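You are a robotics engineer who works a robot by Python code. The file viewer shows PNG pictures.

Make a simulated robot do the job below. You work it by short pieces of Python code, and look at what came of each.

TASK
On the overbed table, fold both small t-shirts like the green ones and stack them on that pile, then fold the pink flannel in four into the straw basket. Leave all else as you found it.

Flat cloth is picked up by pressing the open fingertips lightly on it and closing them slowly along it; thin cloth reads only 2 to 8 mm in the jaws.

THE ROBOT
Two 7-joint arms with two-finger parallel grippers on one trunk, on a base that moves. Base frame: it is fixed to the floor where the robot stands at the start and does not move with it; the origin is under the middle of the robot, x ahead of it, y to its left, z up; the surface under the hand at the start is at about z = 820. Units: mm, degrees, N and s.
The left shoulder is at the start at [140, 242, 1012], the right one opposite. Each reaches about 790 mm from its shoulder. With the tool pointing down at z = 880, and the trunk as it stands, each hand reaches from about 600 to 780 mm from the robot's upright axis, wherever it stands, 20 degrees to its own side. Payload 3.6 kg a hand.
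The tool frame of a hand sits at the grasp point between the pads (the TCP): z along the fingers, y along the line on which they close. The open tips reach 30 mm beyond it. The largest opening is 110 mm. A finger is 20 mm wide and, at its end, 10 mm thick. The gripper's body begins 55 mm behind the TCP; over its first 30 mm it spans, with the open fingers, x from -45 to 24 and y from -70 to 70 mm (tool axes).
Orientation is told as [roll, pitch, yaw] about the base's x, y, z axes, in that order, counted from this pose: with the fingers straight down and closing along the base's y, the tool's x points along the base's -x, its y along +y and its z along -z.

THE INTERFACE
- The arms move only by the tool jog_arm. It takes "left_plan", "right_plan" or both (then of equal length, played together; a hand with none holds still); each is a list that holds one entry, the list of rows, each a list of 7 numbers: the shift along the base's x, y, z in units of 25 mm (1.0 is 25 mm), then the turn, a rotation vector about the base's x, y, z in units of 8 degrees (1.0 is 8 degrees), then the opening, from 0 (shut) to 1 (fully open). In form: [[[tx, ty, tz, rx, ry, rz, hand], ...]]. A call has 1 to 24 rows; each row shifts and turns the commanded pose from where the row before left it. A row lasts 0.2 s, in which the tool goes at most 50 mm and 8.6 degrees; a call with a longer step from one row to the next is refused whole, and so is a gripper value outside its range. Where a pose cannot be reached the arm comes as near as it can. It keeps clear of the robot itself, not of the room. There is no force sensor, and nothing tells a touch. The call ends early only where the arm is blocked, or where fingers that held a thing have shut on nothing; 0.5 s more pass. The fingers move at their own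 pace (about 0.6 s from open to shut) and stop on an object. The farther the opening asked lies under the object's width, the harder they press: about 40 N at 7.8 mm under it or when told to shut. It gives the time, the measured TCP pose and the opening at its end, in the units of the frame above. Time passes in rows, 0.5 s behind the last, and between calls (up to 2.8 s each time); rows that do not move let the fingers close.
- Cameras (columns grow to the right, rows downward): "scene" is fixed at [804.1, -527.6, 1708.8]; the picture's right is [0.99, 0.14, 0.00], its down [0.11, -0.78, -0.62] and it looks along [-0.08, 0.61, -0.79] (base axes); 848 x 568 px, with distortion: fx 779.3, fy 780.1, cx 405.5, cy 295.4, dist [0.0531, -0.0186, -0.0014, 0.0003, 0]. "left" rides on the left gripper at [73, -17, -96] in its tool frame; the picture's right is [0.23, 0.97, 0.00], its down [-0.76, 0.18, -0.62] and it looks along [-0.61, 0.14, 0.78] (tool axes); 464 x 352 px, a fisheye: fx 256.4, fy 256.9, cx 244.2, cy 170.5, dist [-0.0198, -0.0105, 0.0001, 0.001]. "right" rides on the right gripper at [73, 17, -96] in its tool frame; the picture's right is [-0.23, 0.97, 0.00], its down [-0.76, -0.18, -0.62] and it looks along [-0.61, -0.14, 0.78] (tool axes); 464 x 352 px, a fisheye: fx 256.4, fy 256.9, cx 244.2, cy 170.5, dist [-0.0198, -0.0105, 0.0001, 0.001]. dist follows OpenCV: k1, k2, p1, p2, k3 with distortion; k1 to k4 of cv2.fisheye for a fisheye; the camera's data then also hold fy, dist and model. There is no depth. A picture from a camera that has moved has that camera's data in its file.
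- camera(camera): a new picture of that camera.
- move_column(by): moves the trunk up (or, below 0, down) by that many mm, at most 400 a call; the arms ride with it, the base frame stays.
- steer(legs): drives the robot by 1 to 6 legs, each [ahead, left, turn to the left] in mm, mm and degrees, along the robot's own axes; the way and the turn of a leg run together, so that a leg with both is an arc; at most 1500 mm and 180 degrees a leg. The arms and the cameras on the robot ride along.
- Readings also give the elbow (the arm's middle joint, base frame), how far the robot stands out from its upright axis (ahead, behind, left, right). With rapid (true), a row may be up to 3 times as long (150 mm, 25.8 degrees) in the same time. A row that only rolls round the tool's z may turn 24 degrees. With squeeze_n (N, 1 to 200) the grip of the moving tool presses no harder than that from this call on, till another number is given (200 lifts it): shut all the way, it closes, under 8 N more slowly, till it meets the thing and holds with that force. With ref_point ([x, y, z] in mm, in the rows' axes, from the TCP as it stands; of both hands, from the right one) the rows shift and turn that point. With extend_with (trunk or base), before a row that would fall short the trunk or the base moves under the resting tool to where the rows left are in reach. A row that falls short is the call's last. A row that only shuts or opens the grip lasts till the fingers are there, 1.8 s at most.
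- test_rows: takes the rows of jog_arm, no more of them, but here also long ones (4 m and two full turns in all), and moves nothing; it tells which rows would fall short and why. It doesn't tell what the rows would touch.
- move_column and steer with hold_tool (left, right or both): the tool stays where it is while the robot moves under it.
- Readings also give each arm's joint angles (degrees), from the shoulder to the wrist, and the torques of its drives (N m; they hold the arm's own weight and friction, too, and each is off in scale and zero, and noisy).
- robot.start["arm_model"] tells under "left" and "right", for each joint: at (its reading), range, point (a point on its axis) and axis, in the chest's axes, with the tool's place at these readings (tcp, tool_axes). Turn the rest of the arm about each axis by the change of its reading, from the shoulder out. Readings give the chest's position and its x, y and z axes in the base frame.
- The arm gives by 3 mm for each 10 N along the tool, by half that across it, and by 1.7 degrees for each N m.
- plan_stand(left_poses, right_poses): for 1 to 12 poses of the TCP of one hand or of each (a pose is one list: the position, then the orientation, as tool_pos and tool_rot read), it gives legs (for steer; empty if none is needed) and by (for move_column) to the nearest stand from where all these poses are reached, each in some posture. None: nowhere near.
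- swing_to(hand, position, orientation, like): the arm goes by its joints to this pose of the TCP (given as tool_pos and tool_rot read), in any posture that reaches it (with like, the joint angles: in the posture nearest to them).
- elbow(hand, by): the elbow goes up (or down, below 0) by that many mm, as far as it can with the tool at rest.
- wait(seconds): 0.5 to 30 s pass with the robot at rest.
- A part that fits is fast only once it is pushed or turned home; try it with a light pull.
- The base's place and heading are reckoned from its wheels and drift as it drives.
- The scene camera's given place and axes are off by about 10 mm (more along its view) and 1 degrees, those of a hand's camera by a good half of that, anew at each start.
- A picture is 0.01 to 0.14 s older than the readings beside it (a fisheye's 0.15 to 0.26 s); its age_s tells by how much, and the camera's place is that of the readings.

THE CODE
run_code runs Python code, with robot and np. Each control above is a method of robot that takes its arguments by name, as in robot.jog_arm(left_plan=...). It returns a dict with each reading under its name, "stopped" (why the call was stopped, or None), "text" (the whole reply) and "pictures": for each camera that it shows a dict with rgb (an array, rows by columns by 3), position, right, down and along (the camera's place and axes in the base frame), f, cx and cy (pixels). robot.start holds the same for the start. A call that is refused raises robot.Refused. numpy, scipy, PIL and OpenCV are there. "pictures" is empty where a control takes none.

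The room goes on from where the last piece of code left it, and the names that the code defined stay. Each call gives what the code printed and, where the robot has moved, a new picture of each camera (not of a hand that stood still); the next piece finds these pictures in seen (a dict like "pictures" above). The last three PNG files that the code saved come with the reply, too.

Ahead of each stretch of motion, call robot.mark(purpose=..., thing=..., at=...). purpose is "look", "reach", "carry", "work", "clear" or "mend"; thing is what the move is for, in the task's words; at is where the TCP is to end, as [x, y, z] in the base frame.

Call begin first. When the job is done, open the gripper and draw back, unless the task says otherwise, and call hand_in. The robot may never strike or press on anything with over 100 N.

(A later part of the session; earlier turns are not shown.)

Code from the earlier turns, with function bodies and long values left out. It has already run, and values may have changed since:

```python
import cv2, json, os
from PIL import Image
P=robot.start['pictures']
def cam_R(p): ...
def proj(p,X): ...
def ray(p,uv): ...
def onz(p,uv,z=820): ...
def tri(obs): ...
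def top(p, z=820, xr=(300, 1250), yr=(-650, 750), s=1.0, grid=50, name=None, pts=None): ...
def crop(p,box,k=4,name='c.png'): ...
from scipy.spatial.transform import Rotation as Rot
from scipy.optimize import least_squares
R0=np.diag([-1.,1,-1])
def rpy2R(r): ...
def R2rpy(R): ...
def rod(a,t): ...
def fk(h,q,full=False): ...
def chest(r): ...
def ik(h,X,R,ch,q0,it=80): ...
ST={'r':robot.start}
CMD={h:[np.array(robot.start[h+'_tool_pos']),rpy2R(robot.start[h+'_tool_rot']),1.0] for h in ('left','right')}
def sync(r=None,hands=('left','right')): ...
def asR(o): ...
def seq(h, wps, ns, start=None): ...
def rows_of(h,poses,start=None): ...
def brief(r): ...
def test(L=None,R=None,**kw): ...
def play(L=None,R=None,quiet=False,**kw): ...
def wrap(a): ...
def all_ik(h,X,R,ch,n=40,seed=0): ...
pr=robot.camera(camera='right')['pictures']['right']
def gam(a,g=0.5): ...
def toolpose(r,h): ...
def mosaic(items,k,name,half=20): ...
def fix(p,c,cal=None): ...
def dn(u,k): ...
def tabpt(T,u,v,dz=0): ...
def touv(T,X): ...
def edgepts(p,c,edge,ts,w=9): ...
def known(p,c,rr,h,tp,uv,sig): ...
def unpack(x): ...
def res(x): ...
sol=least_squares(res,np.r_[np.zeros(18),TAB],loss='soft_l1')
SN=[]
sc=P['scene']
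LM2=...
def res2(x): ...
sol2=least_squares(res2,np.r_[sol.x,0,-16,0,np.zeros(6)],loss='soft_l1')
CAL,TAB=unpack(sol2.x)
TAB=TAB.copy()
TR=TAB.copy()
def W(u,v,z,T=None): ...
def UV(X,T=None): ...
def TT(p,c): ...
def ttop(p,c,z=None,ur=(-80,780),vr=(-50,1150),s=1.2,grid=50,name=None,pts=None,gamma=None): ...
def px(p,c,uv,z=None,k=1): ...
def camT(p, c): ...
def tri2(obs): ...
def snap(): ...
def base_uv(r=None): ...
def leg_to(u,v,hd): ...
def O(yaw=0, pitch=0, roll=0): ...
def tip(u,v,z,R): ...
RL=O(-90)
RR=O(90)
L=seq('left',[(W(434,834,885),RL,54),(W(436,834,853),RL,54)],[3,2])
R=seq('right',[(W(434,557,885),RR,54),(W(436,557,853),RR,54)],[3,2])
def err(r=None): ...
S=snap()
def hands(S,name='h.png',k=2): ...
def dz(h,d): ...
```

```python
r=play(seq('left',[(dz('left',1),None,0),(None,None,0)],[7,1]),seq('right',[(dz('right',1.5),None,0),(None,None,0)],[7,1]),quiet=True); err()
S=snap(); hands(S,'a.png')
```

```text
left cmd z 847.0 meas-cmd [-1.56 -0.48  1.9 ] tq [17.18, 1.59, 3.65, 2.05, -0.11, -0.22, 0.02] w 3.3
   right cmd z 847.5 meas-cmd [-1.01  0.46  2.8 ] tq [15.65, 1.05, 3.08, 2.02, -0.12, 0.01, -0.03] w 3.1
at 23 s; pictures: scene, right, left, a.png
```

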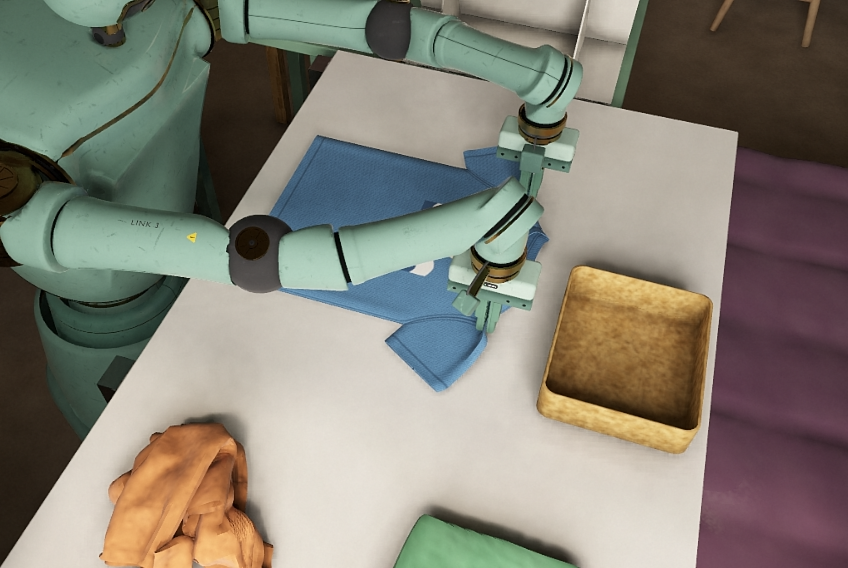

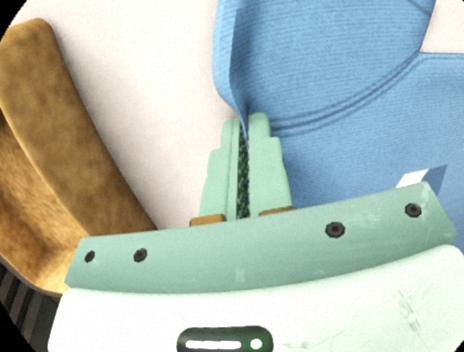

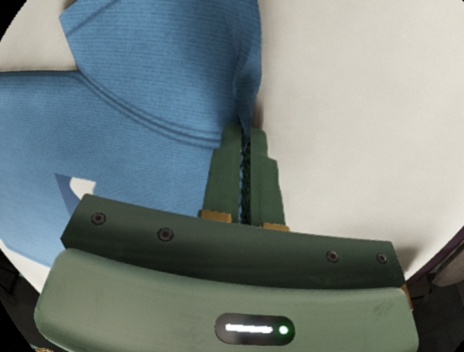

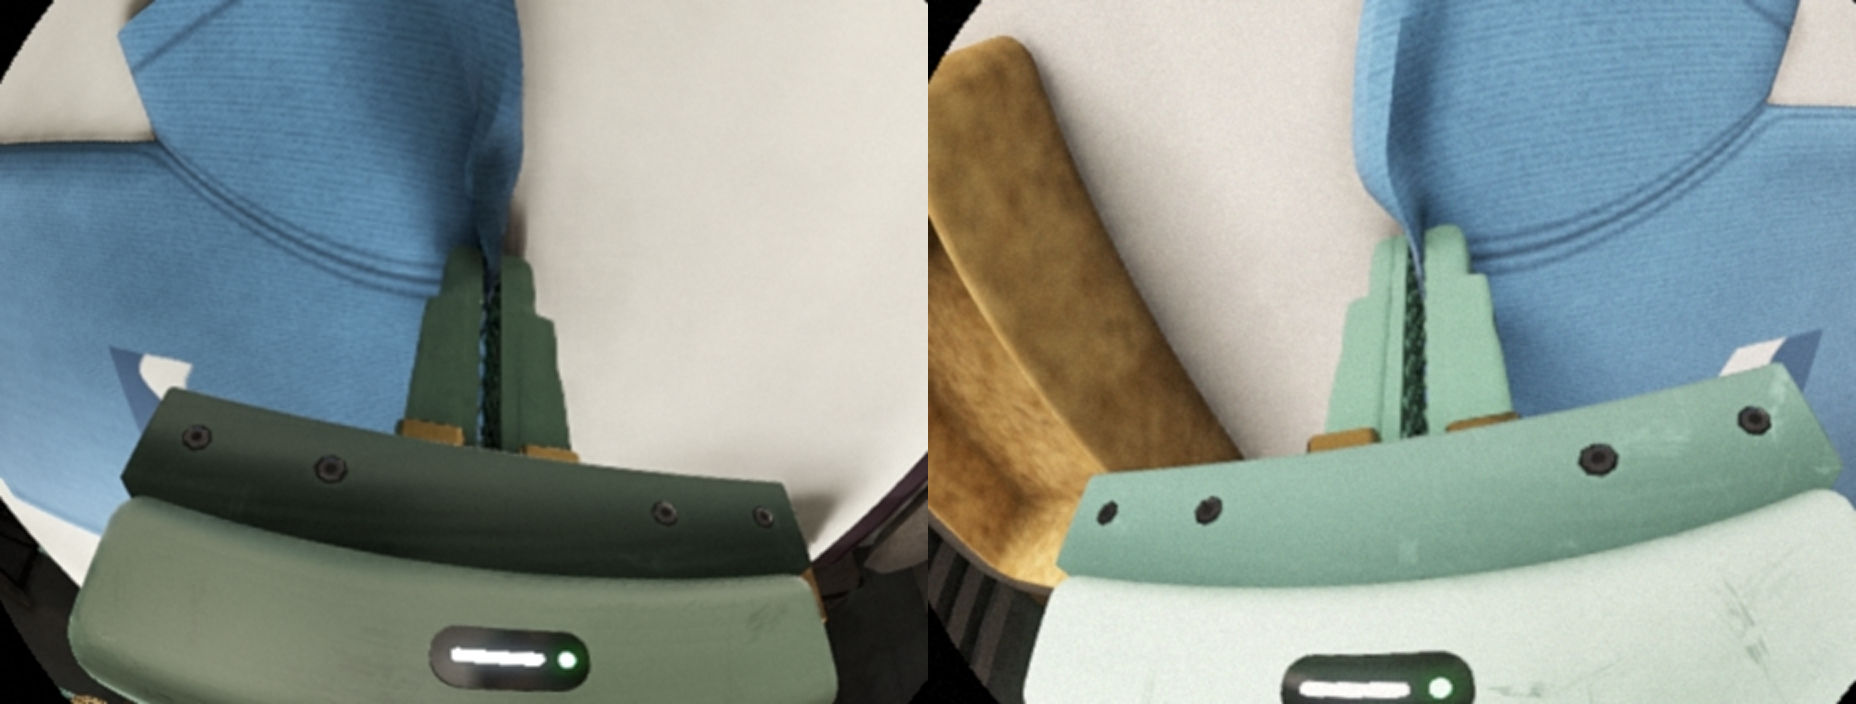

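```python
TAB[5]=TR[5]=818.; ZT=819.5
def tseq(h,wps,ns):
    # waypoints of the fingertips in table axes: (u,v,z,R,grip)
    p,R,g=CMD[h]; out=seq(h,[(W(u,v,z),Rr,gg) for u,v,z,Rr,gg in wps],ns,start=(p+30*R[:,2],R,g))
    return [(a-30*b[:,2],b,c) for a,b,c in out]
def both(f,ns): return tseq('left',f(1),ns),tseq('right',f(-1),ns)
L,R=both(lambda s:[(430,690+s*139,900,O(-90*s,8),0),(435,640+s*140,1150,O(-90*s,45),0),(455,625+s*140,1225,O(-90*s,52),0)],[3,7,3])
print(test(L,R))
robot.mark(purpose='work',thing='blue t-shirt',at=R[-1][0].tolist())
r=play(L,R); S=snap(); hands(S,'a.png')
```

```text
every row is in reach
t 26.2 stopped None base [144.1, 324.5, -10.3] trunk [-132.0, 632.0]
  left [864.4, 325.8, 1243.6] [52.0, 0.0, -99.9] w 3.1 q [135.0, 11.9, -58.8, 57.9, 93.9, -117.3, -13.5] elb [601.9, 529.0, 1158.9]
  right [816.5, 50.5, 1243.6] [-51.9, -0.1, 80.1] w 3.1 q [132.9, 14.1, -54.6, 59.4, 92.8, -119.4, -15.4] elb [503.0, -38.8, 1149.9]
at 26 s; pictures: scene, right, left, a.png
```

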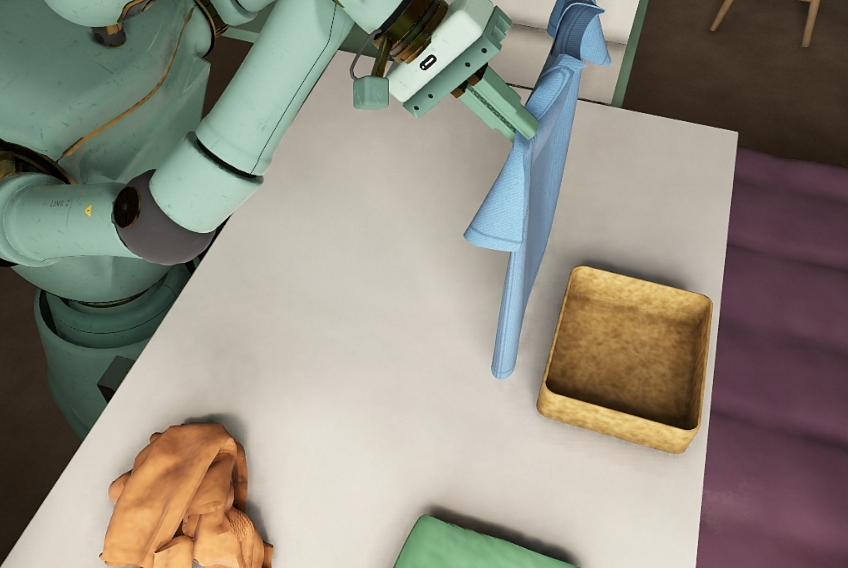

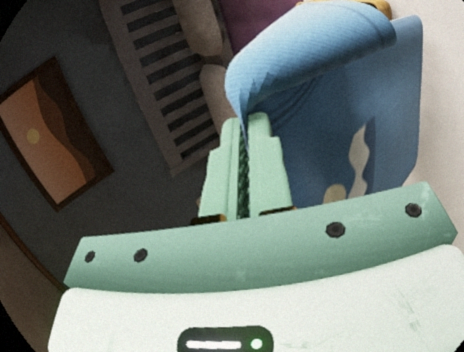

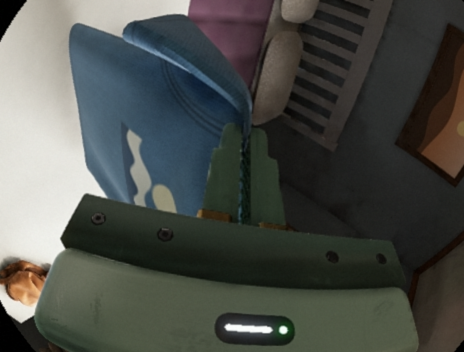

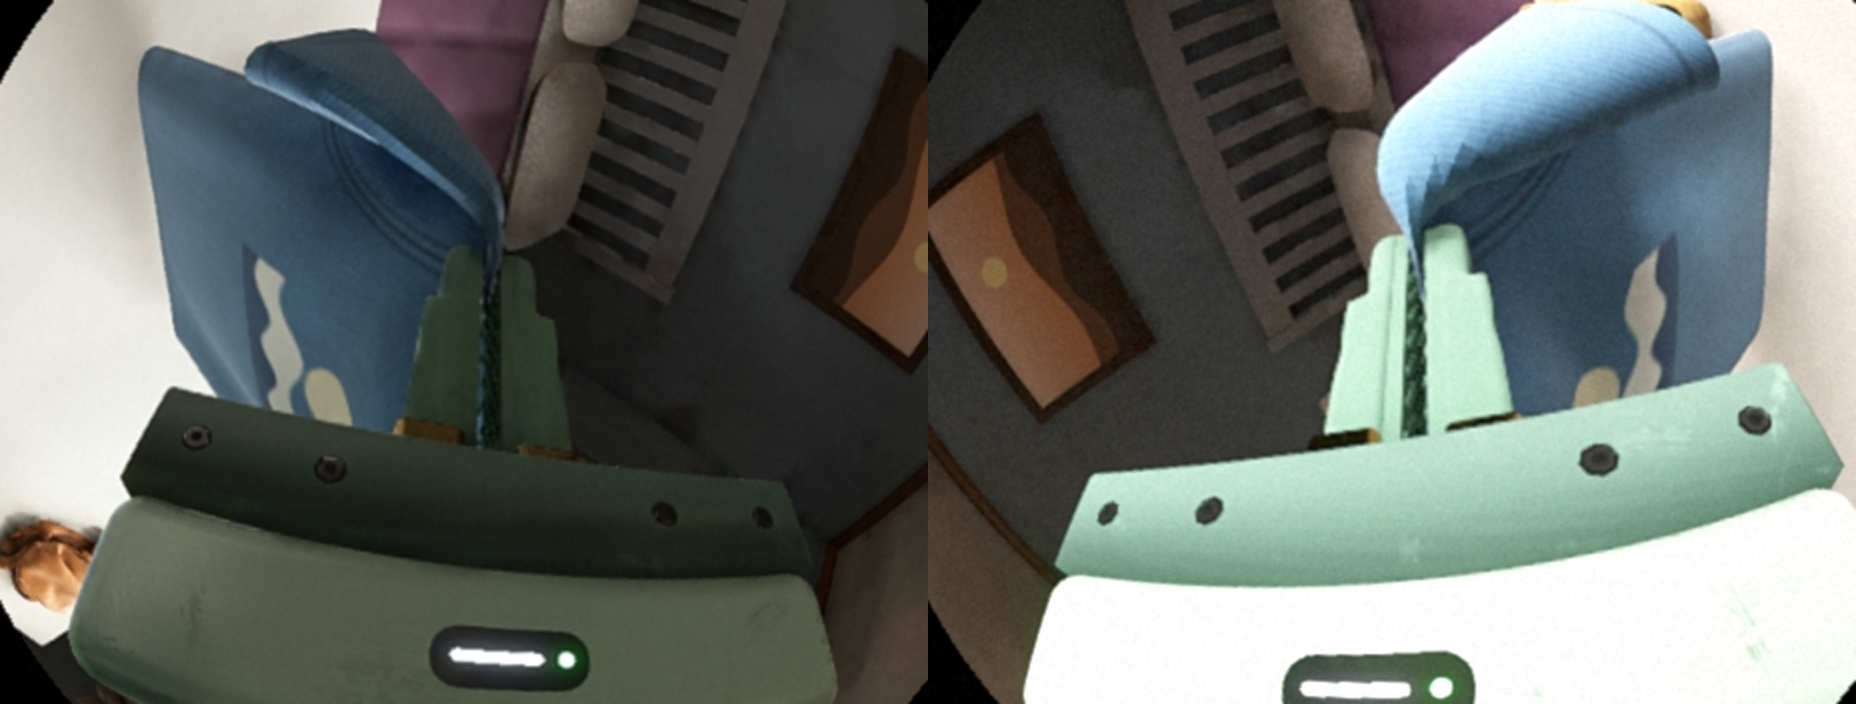

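```python
crop(S['scene'],(430,0,650,400),3,'a.png')
print('right hem corner',tri2([(S['scene'],'scene',(503,378)),(S['right'],'right',dn((1765-928,35),2))]))
print('right cuff',tri2([(S['scene'],'scene',(465,236)),(S['right'],'right',dn((1718-928,75),2))]))
print('right hem corner',tri2([(S['scene'],'scene',(503,378)),(S['left'],'left',dn((178,335),2))]))
print('left hem corner',tri2([(S['left'],'left',dn((150,50),2)),(S['right'],'right',dn((1760-928,330),2))]))
```

```text
right hem corner (array([476.1, 470.9, 831.6]), [4.0, 4.0])
right cuff (array([ 414.4,  452.7, 1108.9]), [2.3, 2.3])
right hem corner (array([478.4, 470.8, 835.4]), [1.2, 1.2])
left hem corner (array([465.6, 782.9, 828.5]), [8.7, 8.7])
at 26 s; pictures: a.png
```

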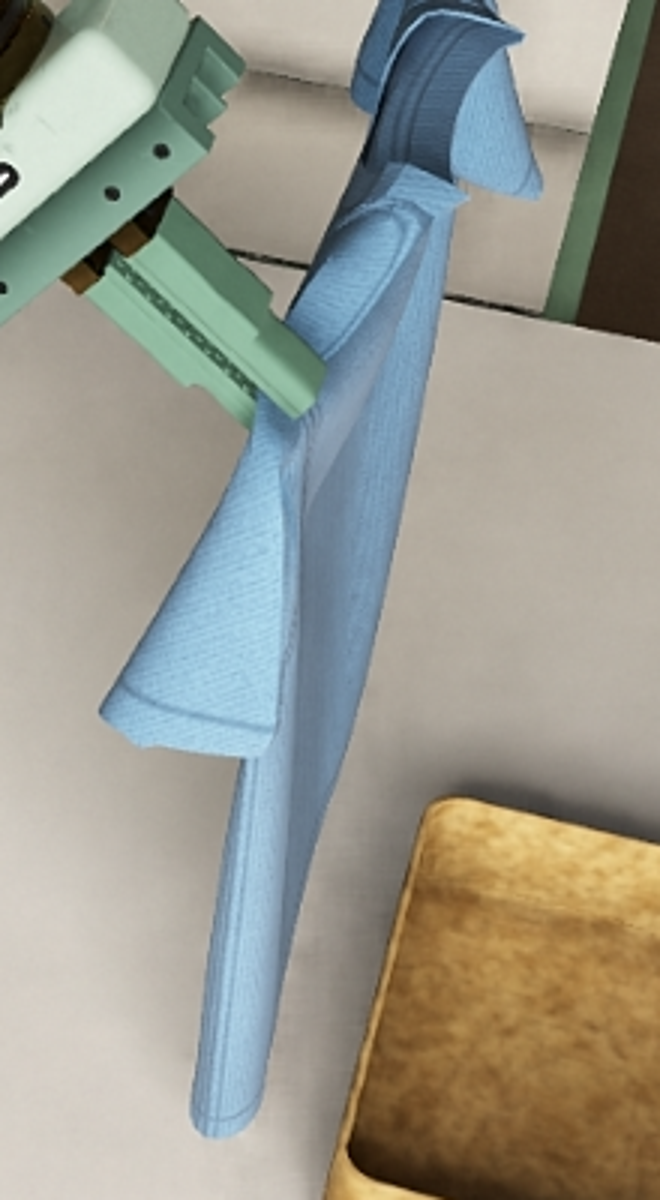

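```python
f=lambda s:[(420,625+s*140,1190,O(-100*s,48),0),(265,625+s*140,1020,O(-128*s,30),0),(150,625+s*140,890,O(-125*s,10),0),(100,625+s*140,826,O(-115*s,0),0)]
L,R=both(f,[2,6,5,3]); print(test(L,R))
robot.mark(purpose='work',thing='blue t-shirt',at=R[-1][0].tolist())
r=play(L[:8],R[:8]); S=snap(); hands(S,'a.png')
```

```text
every row is in reach
t 30.7 stopped None base [144.0, 324.5, -10.3] trunk [-132.0, 632.0]
  left [684.1, 356.8, 1045.1] [24.7, 18.1, -133.8] w 3.1 q [126.9, 34.3, -71.0, 116.4, 134.3, -133.0, 0.9] elb [605.0, 644.0, 1103.8]
  right [636.1, 81.5, 1045.8] [-24.6, 17.8, 114.1] w 3.1 q [124.4, 38.8, -67.9, 117.9, 135.4, -134.8, -1.6] elb [453.9, -152.9, 1091.0]
at 31 s; pictures: scene, right, left, a.png
```

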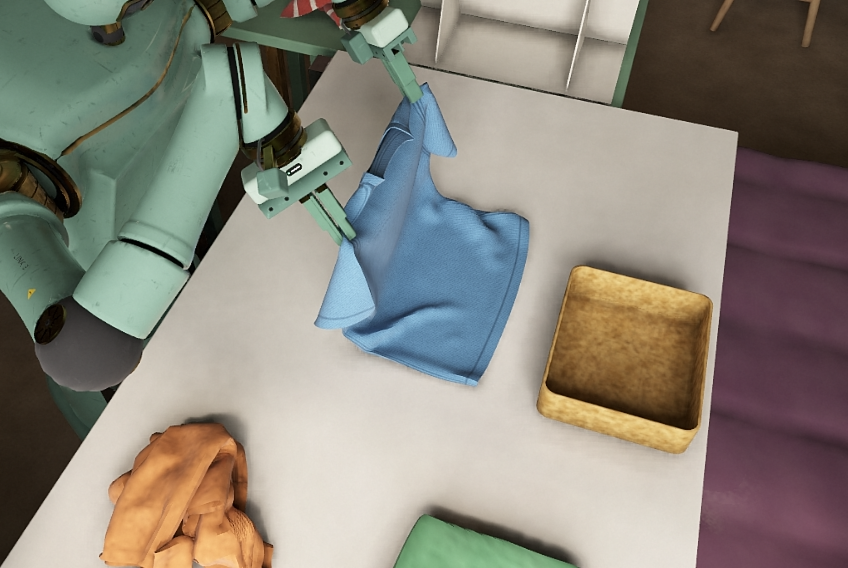

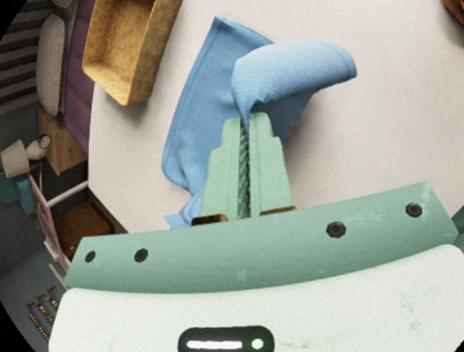

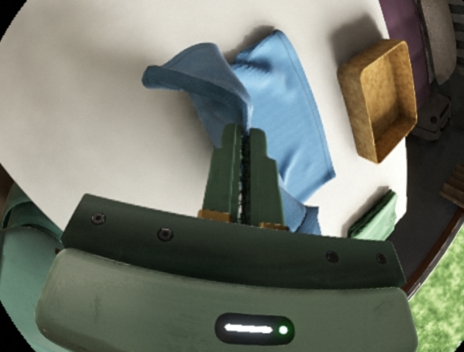

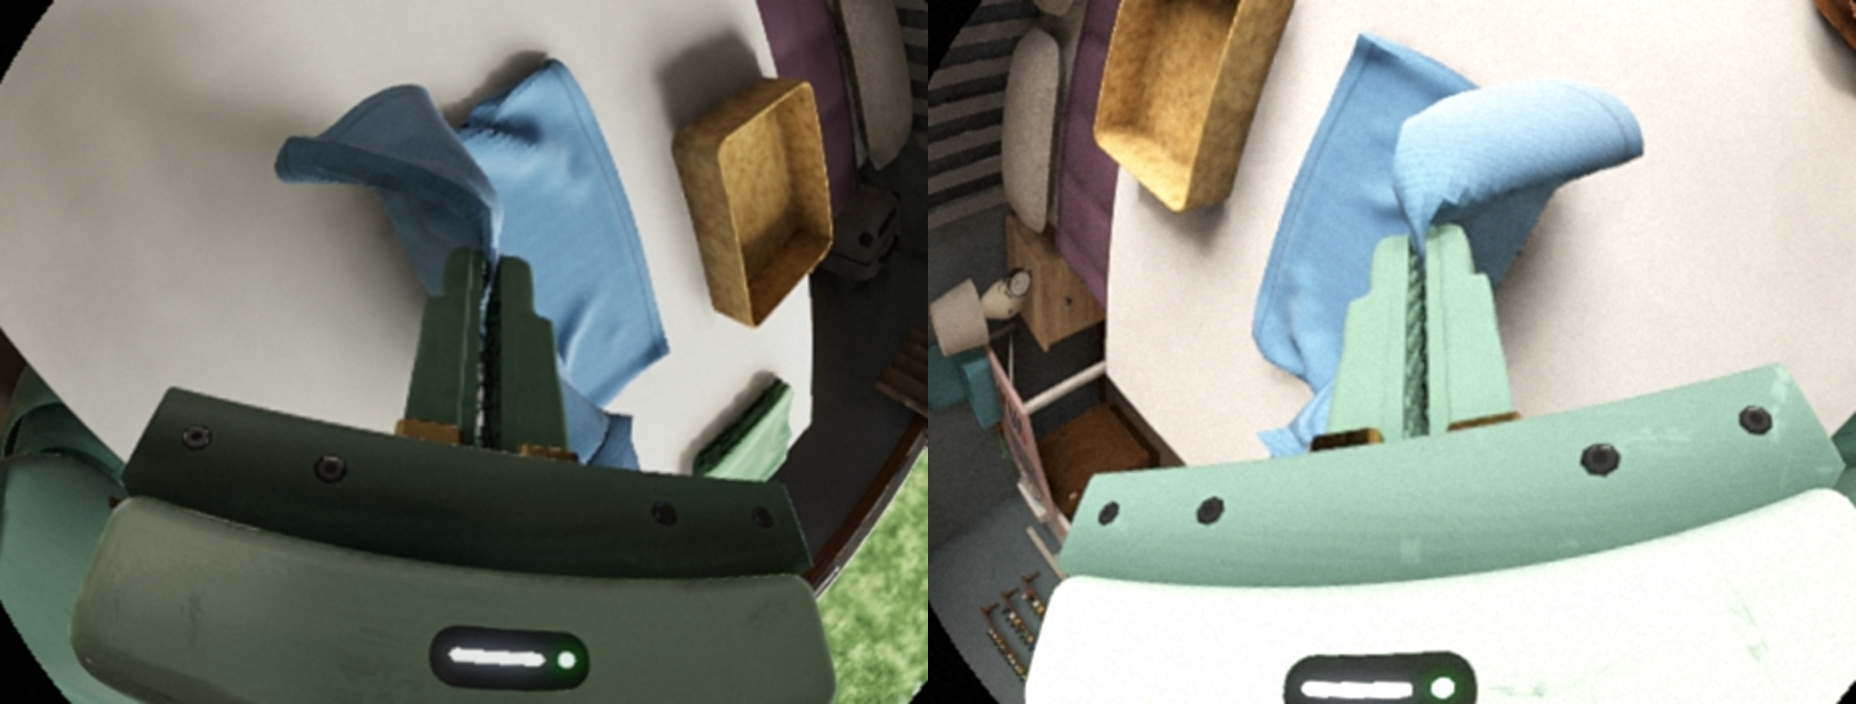

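```python
crop(gam(S['right']['rgb'],0.7),(0,90,130,330),5,'b.png')
f=lambda s:[(165,625+s*141,915,O(-120*s,12),0),(110,625+s*141,855,O(-115*s,0),0),(88,625+s*141,830,O(-112*s,-3),0)]
L,R=both(f,[4,3,2]); print(test(L,R))
r=play(L,R); S=snap(); hands(S,'a.png'); ttop(S['scene'],'scene',ur=(-50,550),vr=(300,950),s=1.8,name='c.png');
```

```text
every row is in reach
t 35.8 stopped None base [144.1, 324.5, -10.3] trunk [-132.0, 632.0]
  left [526.2, 384.9, 860.6] [-2.4, -1.1, -121.7] w 3.1 q [112.5, 38.7, -84.3, 139.7, 136.7, -113.0, 26.8] elb [611.9, 662.0, 1028.1]
  right [477.9, 108.0, 860.4] [2.4, -1.1, 102.0] w 3.1 q [109.4, 45.1, -81.0, 141.9, 138.7, -116.9, 24.4] elb [442.0, -177.9, 1015.2]
at 36 s; pictures: scene, right, left, b.png, a.png, c.png
```

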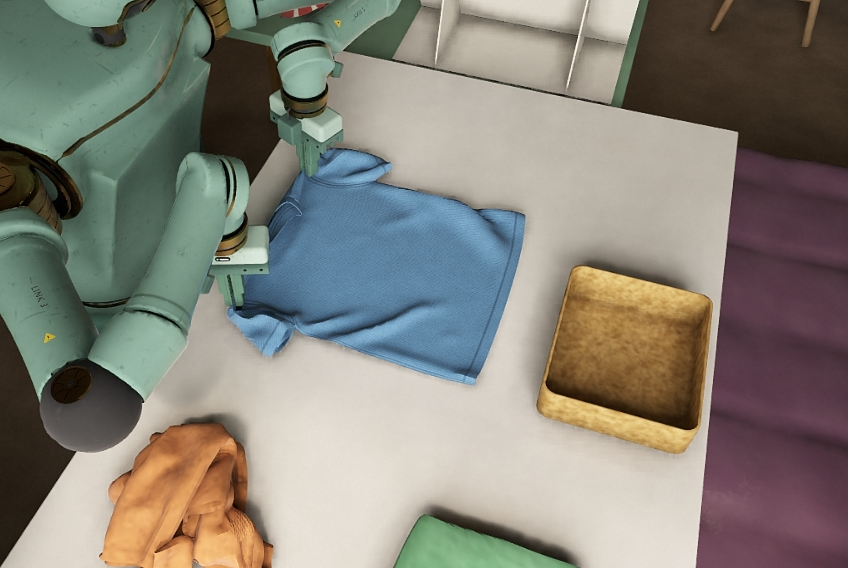

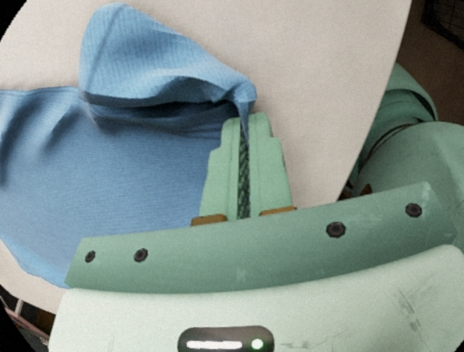

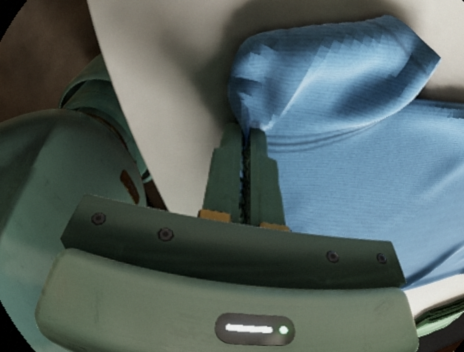

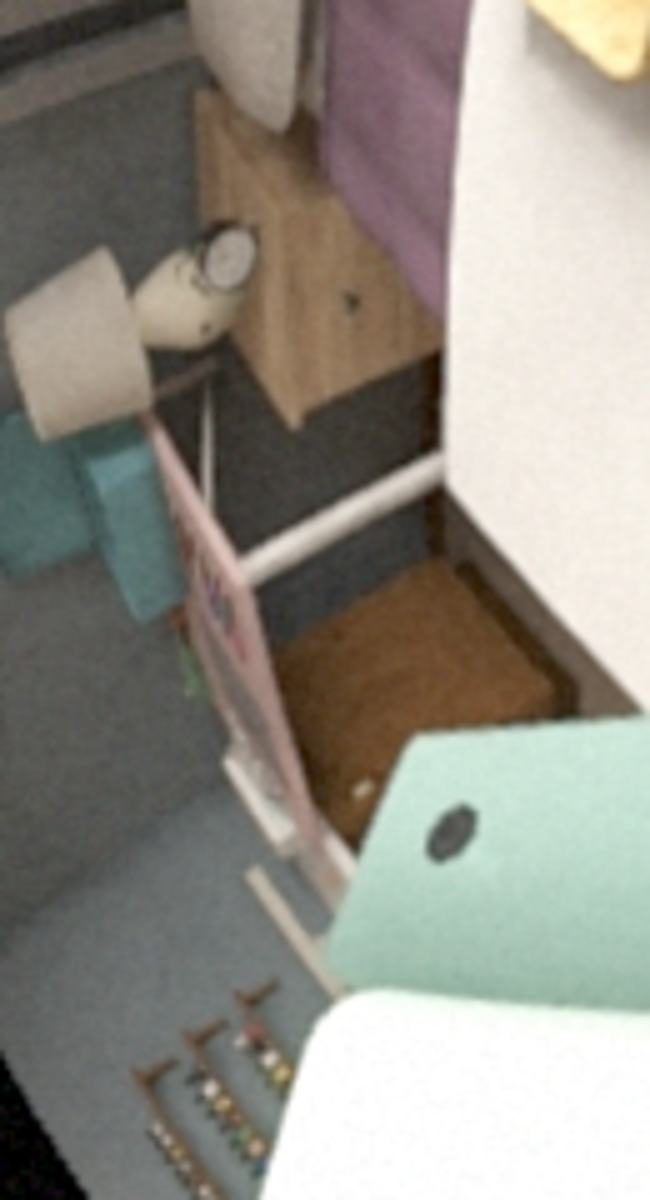

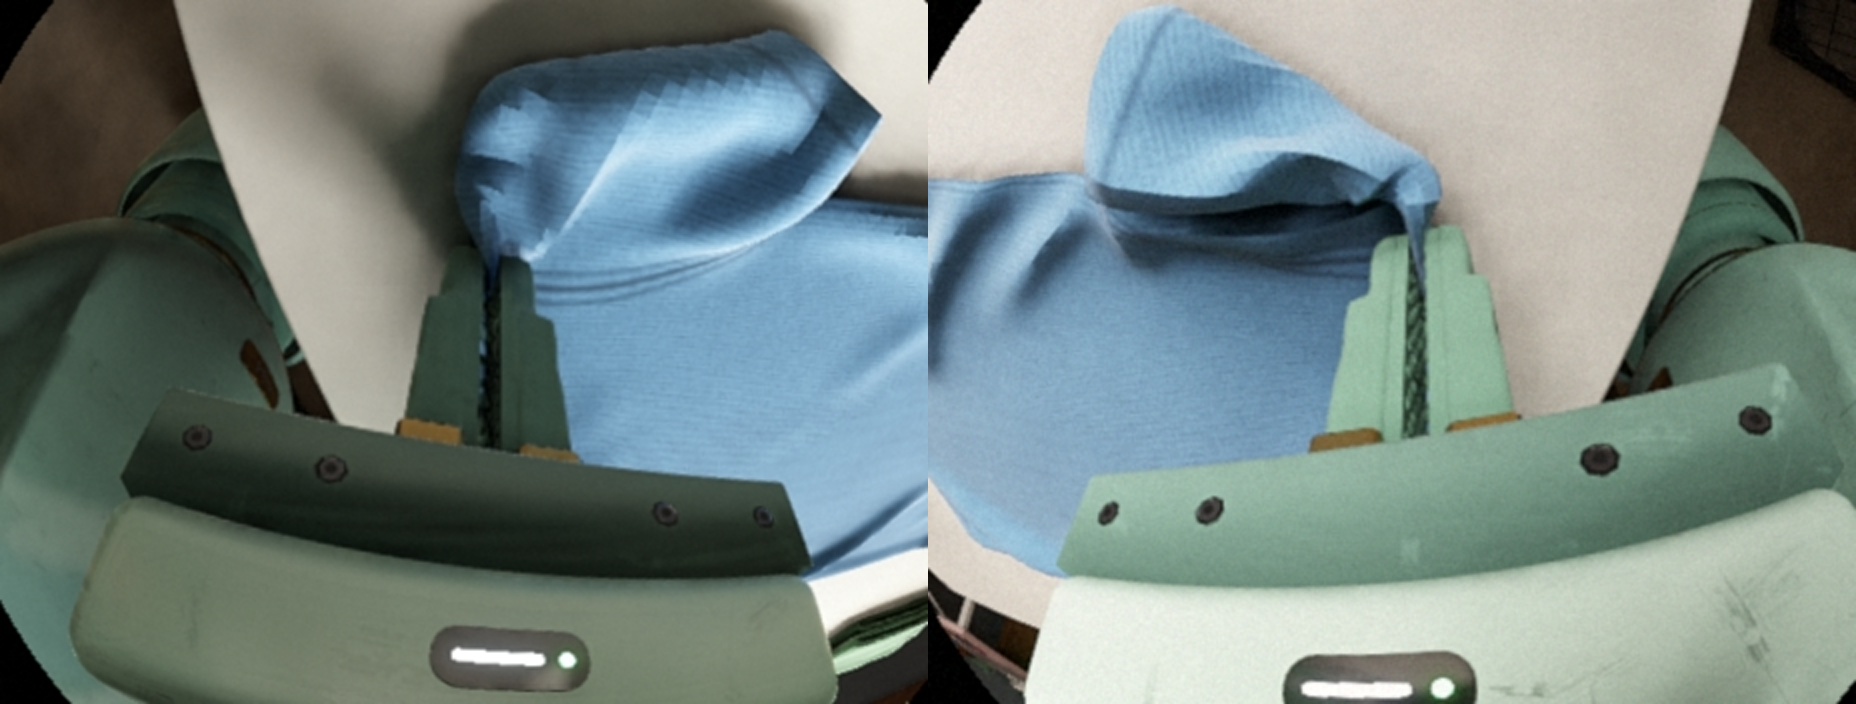

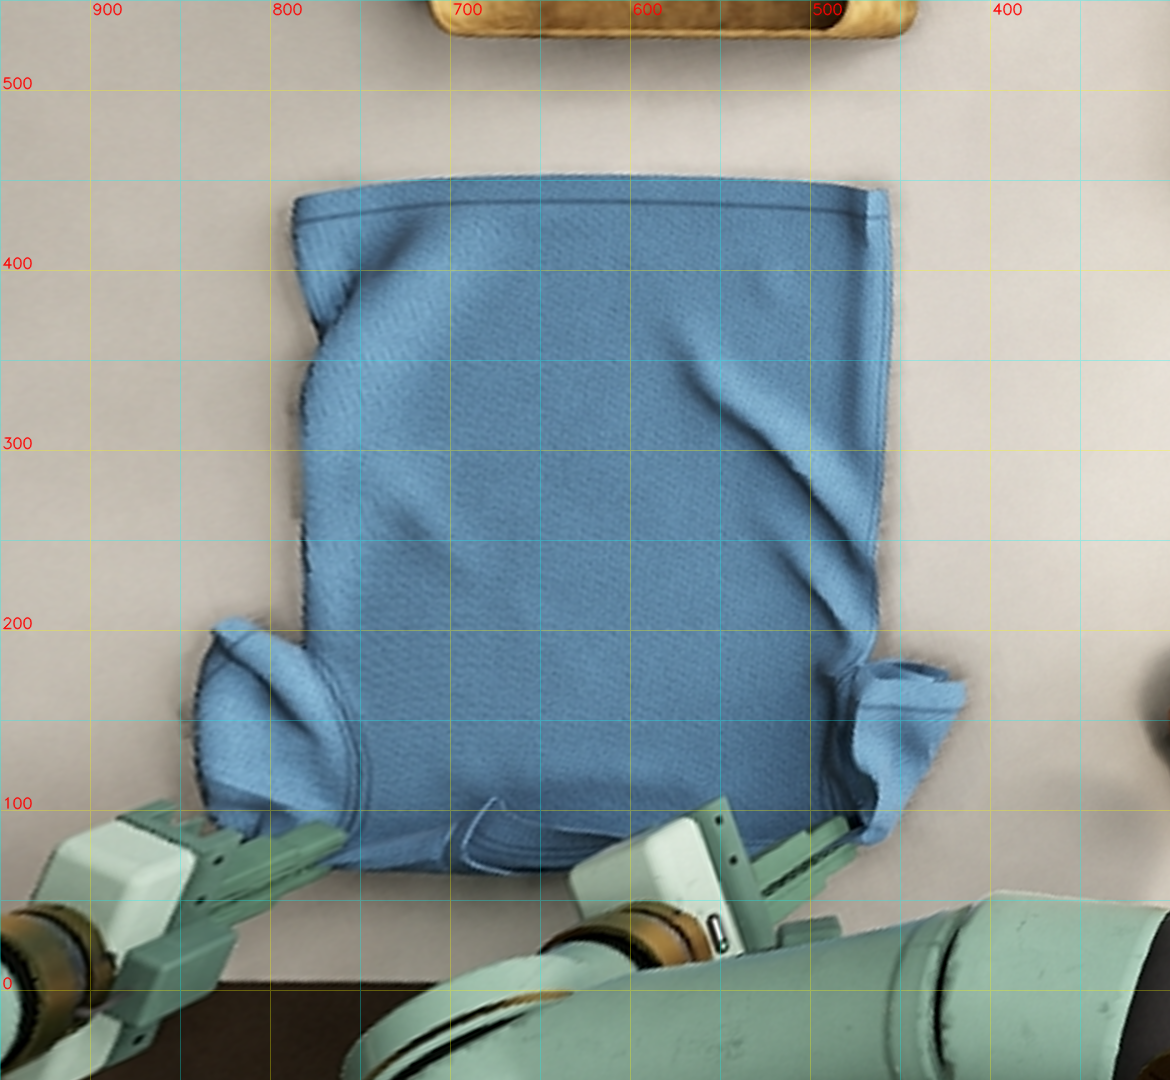

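```python
f=lambda s:[(72,625+s*141,831,O(-108*s,-8),45),(55,625+s*141,836,O(-104*s,-13),55),(90,625+s*150,930,O(-90*s,-4),55)]
L,R=both(f,[3,2,3]); print(test(L,R))
robot.mark(purpose='clear',thing='blue t-shirt',at=R[-1][0].tolist())
r=play(L,R); S=snap(); hands(S,'a.png'); ttop(S['scene'],'scene',ur=(-50,550),vr=(300,950),s=1.8,name='c.png');
```

```text
every row is in reach
t 38.1 stopped None base [144.1, 324.5, -10.3] trunk [-132.0, 632.0]
  left [530.8, 393.6, 959.8] [-4.2, 0.1, -99.9] w 55.0 q [133.9, 40.8, -84.8, 132.6, 159.0, -113.1, 40.9] elb [585.1, 676.1, 1118.9]
  right [479.7, 98.3, 960.2] [4.0, 0.0, 80.1] w 55.0 q [132.1, 46.8, -82.8, 134.4, 161.2, -117.6, 39.7] elb [415.9, -180.1, 1105.0]
at 38 s; pictures: scene, right, left, a.png, c.png
```

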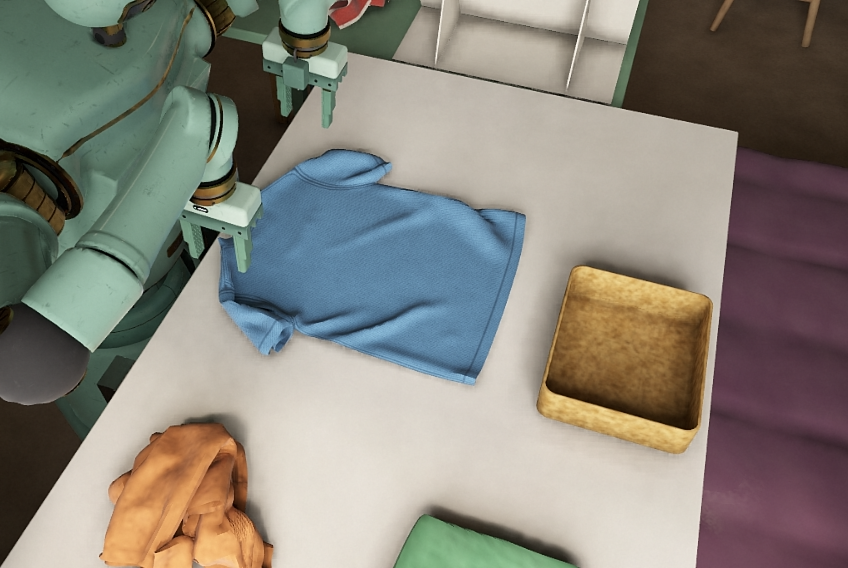

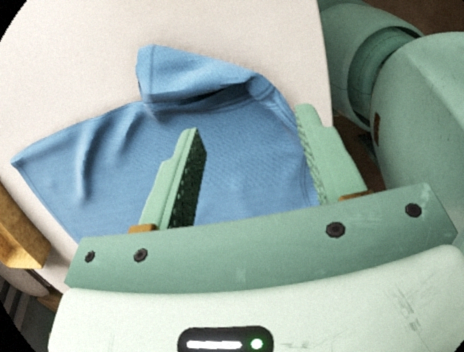

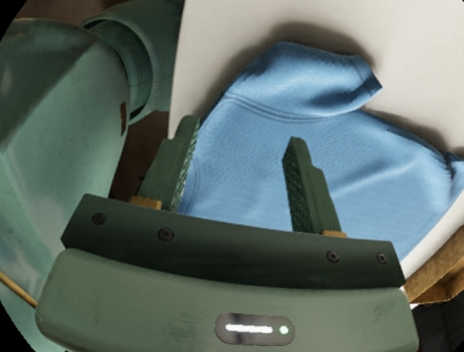

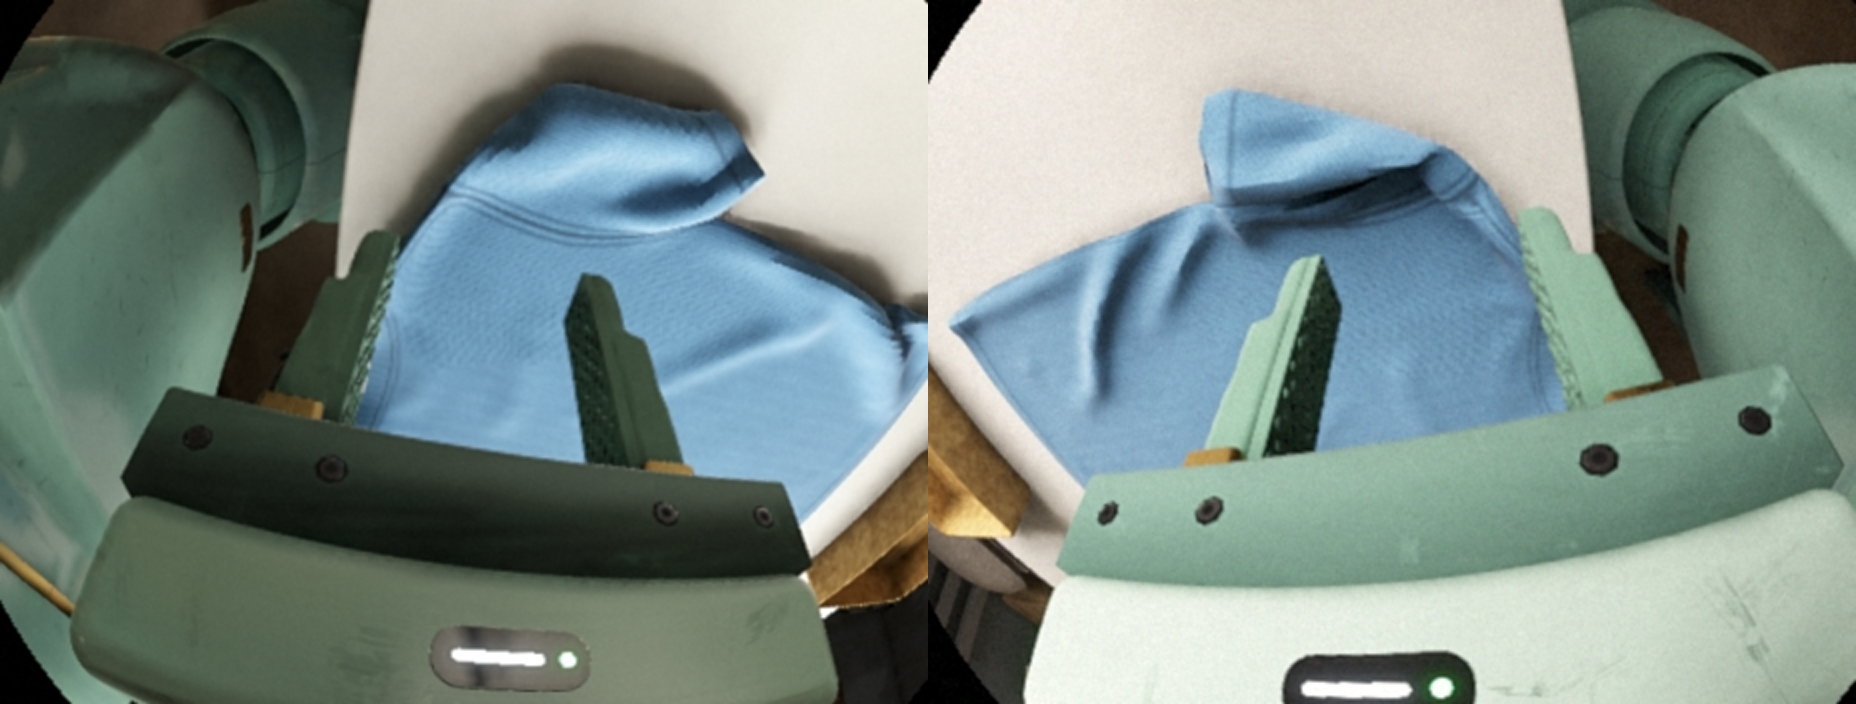

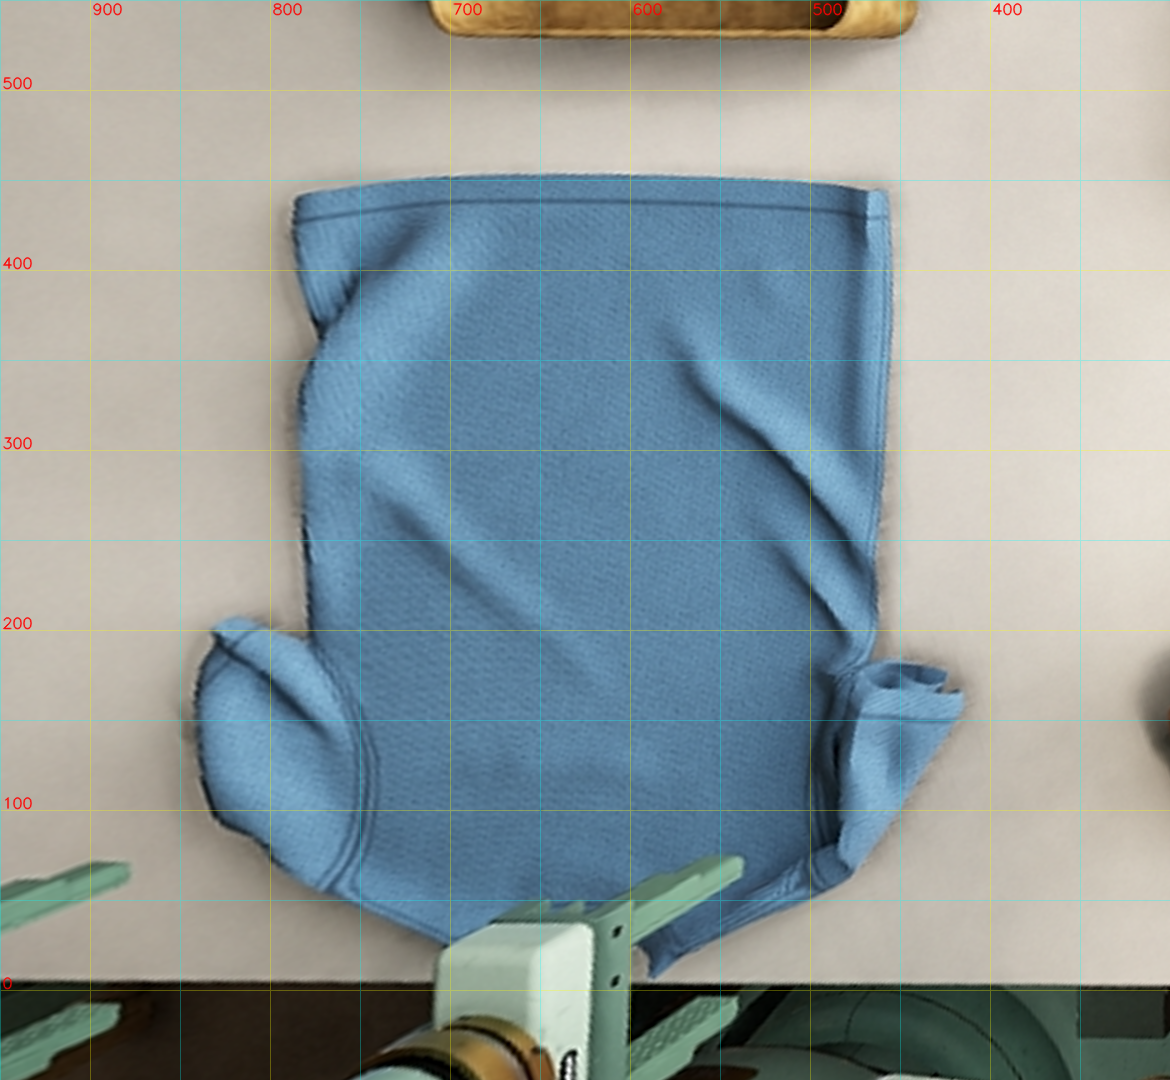

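```python
a=ttop(S['left'],'left',z=828,ur=(0,280),vr=(680,920),s=3); b=ttop(S['right'],'right',z=828,ur=(0,280),vr=(340,580),s=3)
Image.fromarray(np.hstack([a,b])).save('a.png')
a=np.array(crop(S['scene'],(280,130,420,210),7)); b=np.array(crop(S['scene'],(190,285,330,365),7)); Image.fromarray(np.vstack([a,b])).save('b.png')
print(tri2([(S['scene'],'scene',(265,356)),(S['right'],'right',dn((1232-928,90),2))]))
print(tri2([(S['scene'],'scene',(391,164)),(S['left'],'left',dn((765,175),2))]))
```

```text
(array([160.4, 419.7, 810.9]), [1.7, 1.7])
(array([210.3, 814.5, 836. ]), [1.8, 1.8])
at 38 s; pictures: a.png, c.png, b.png
```

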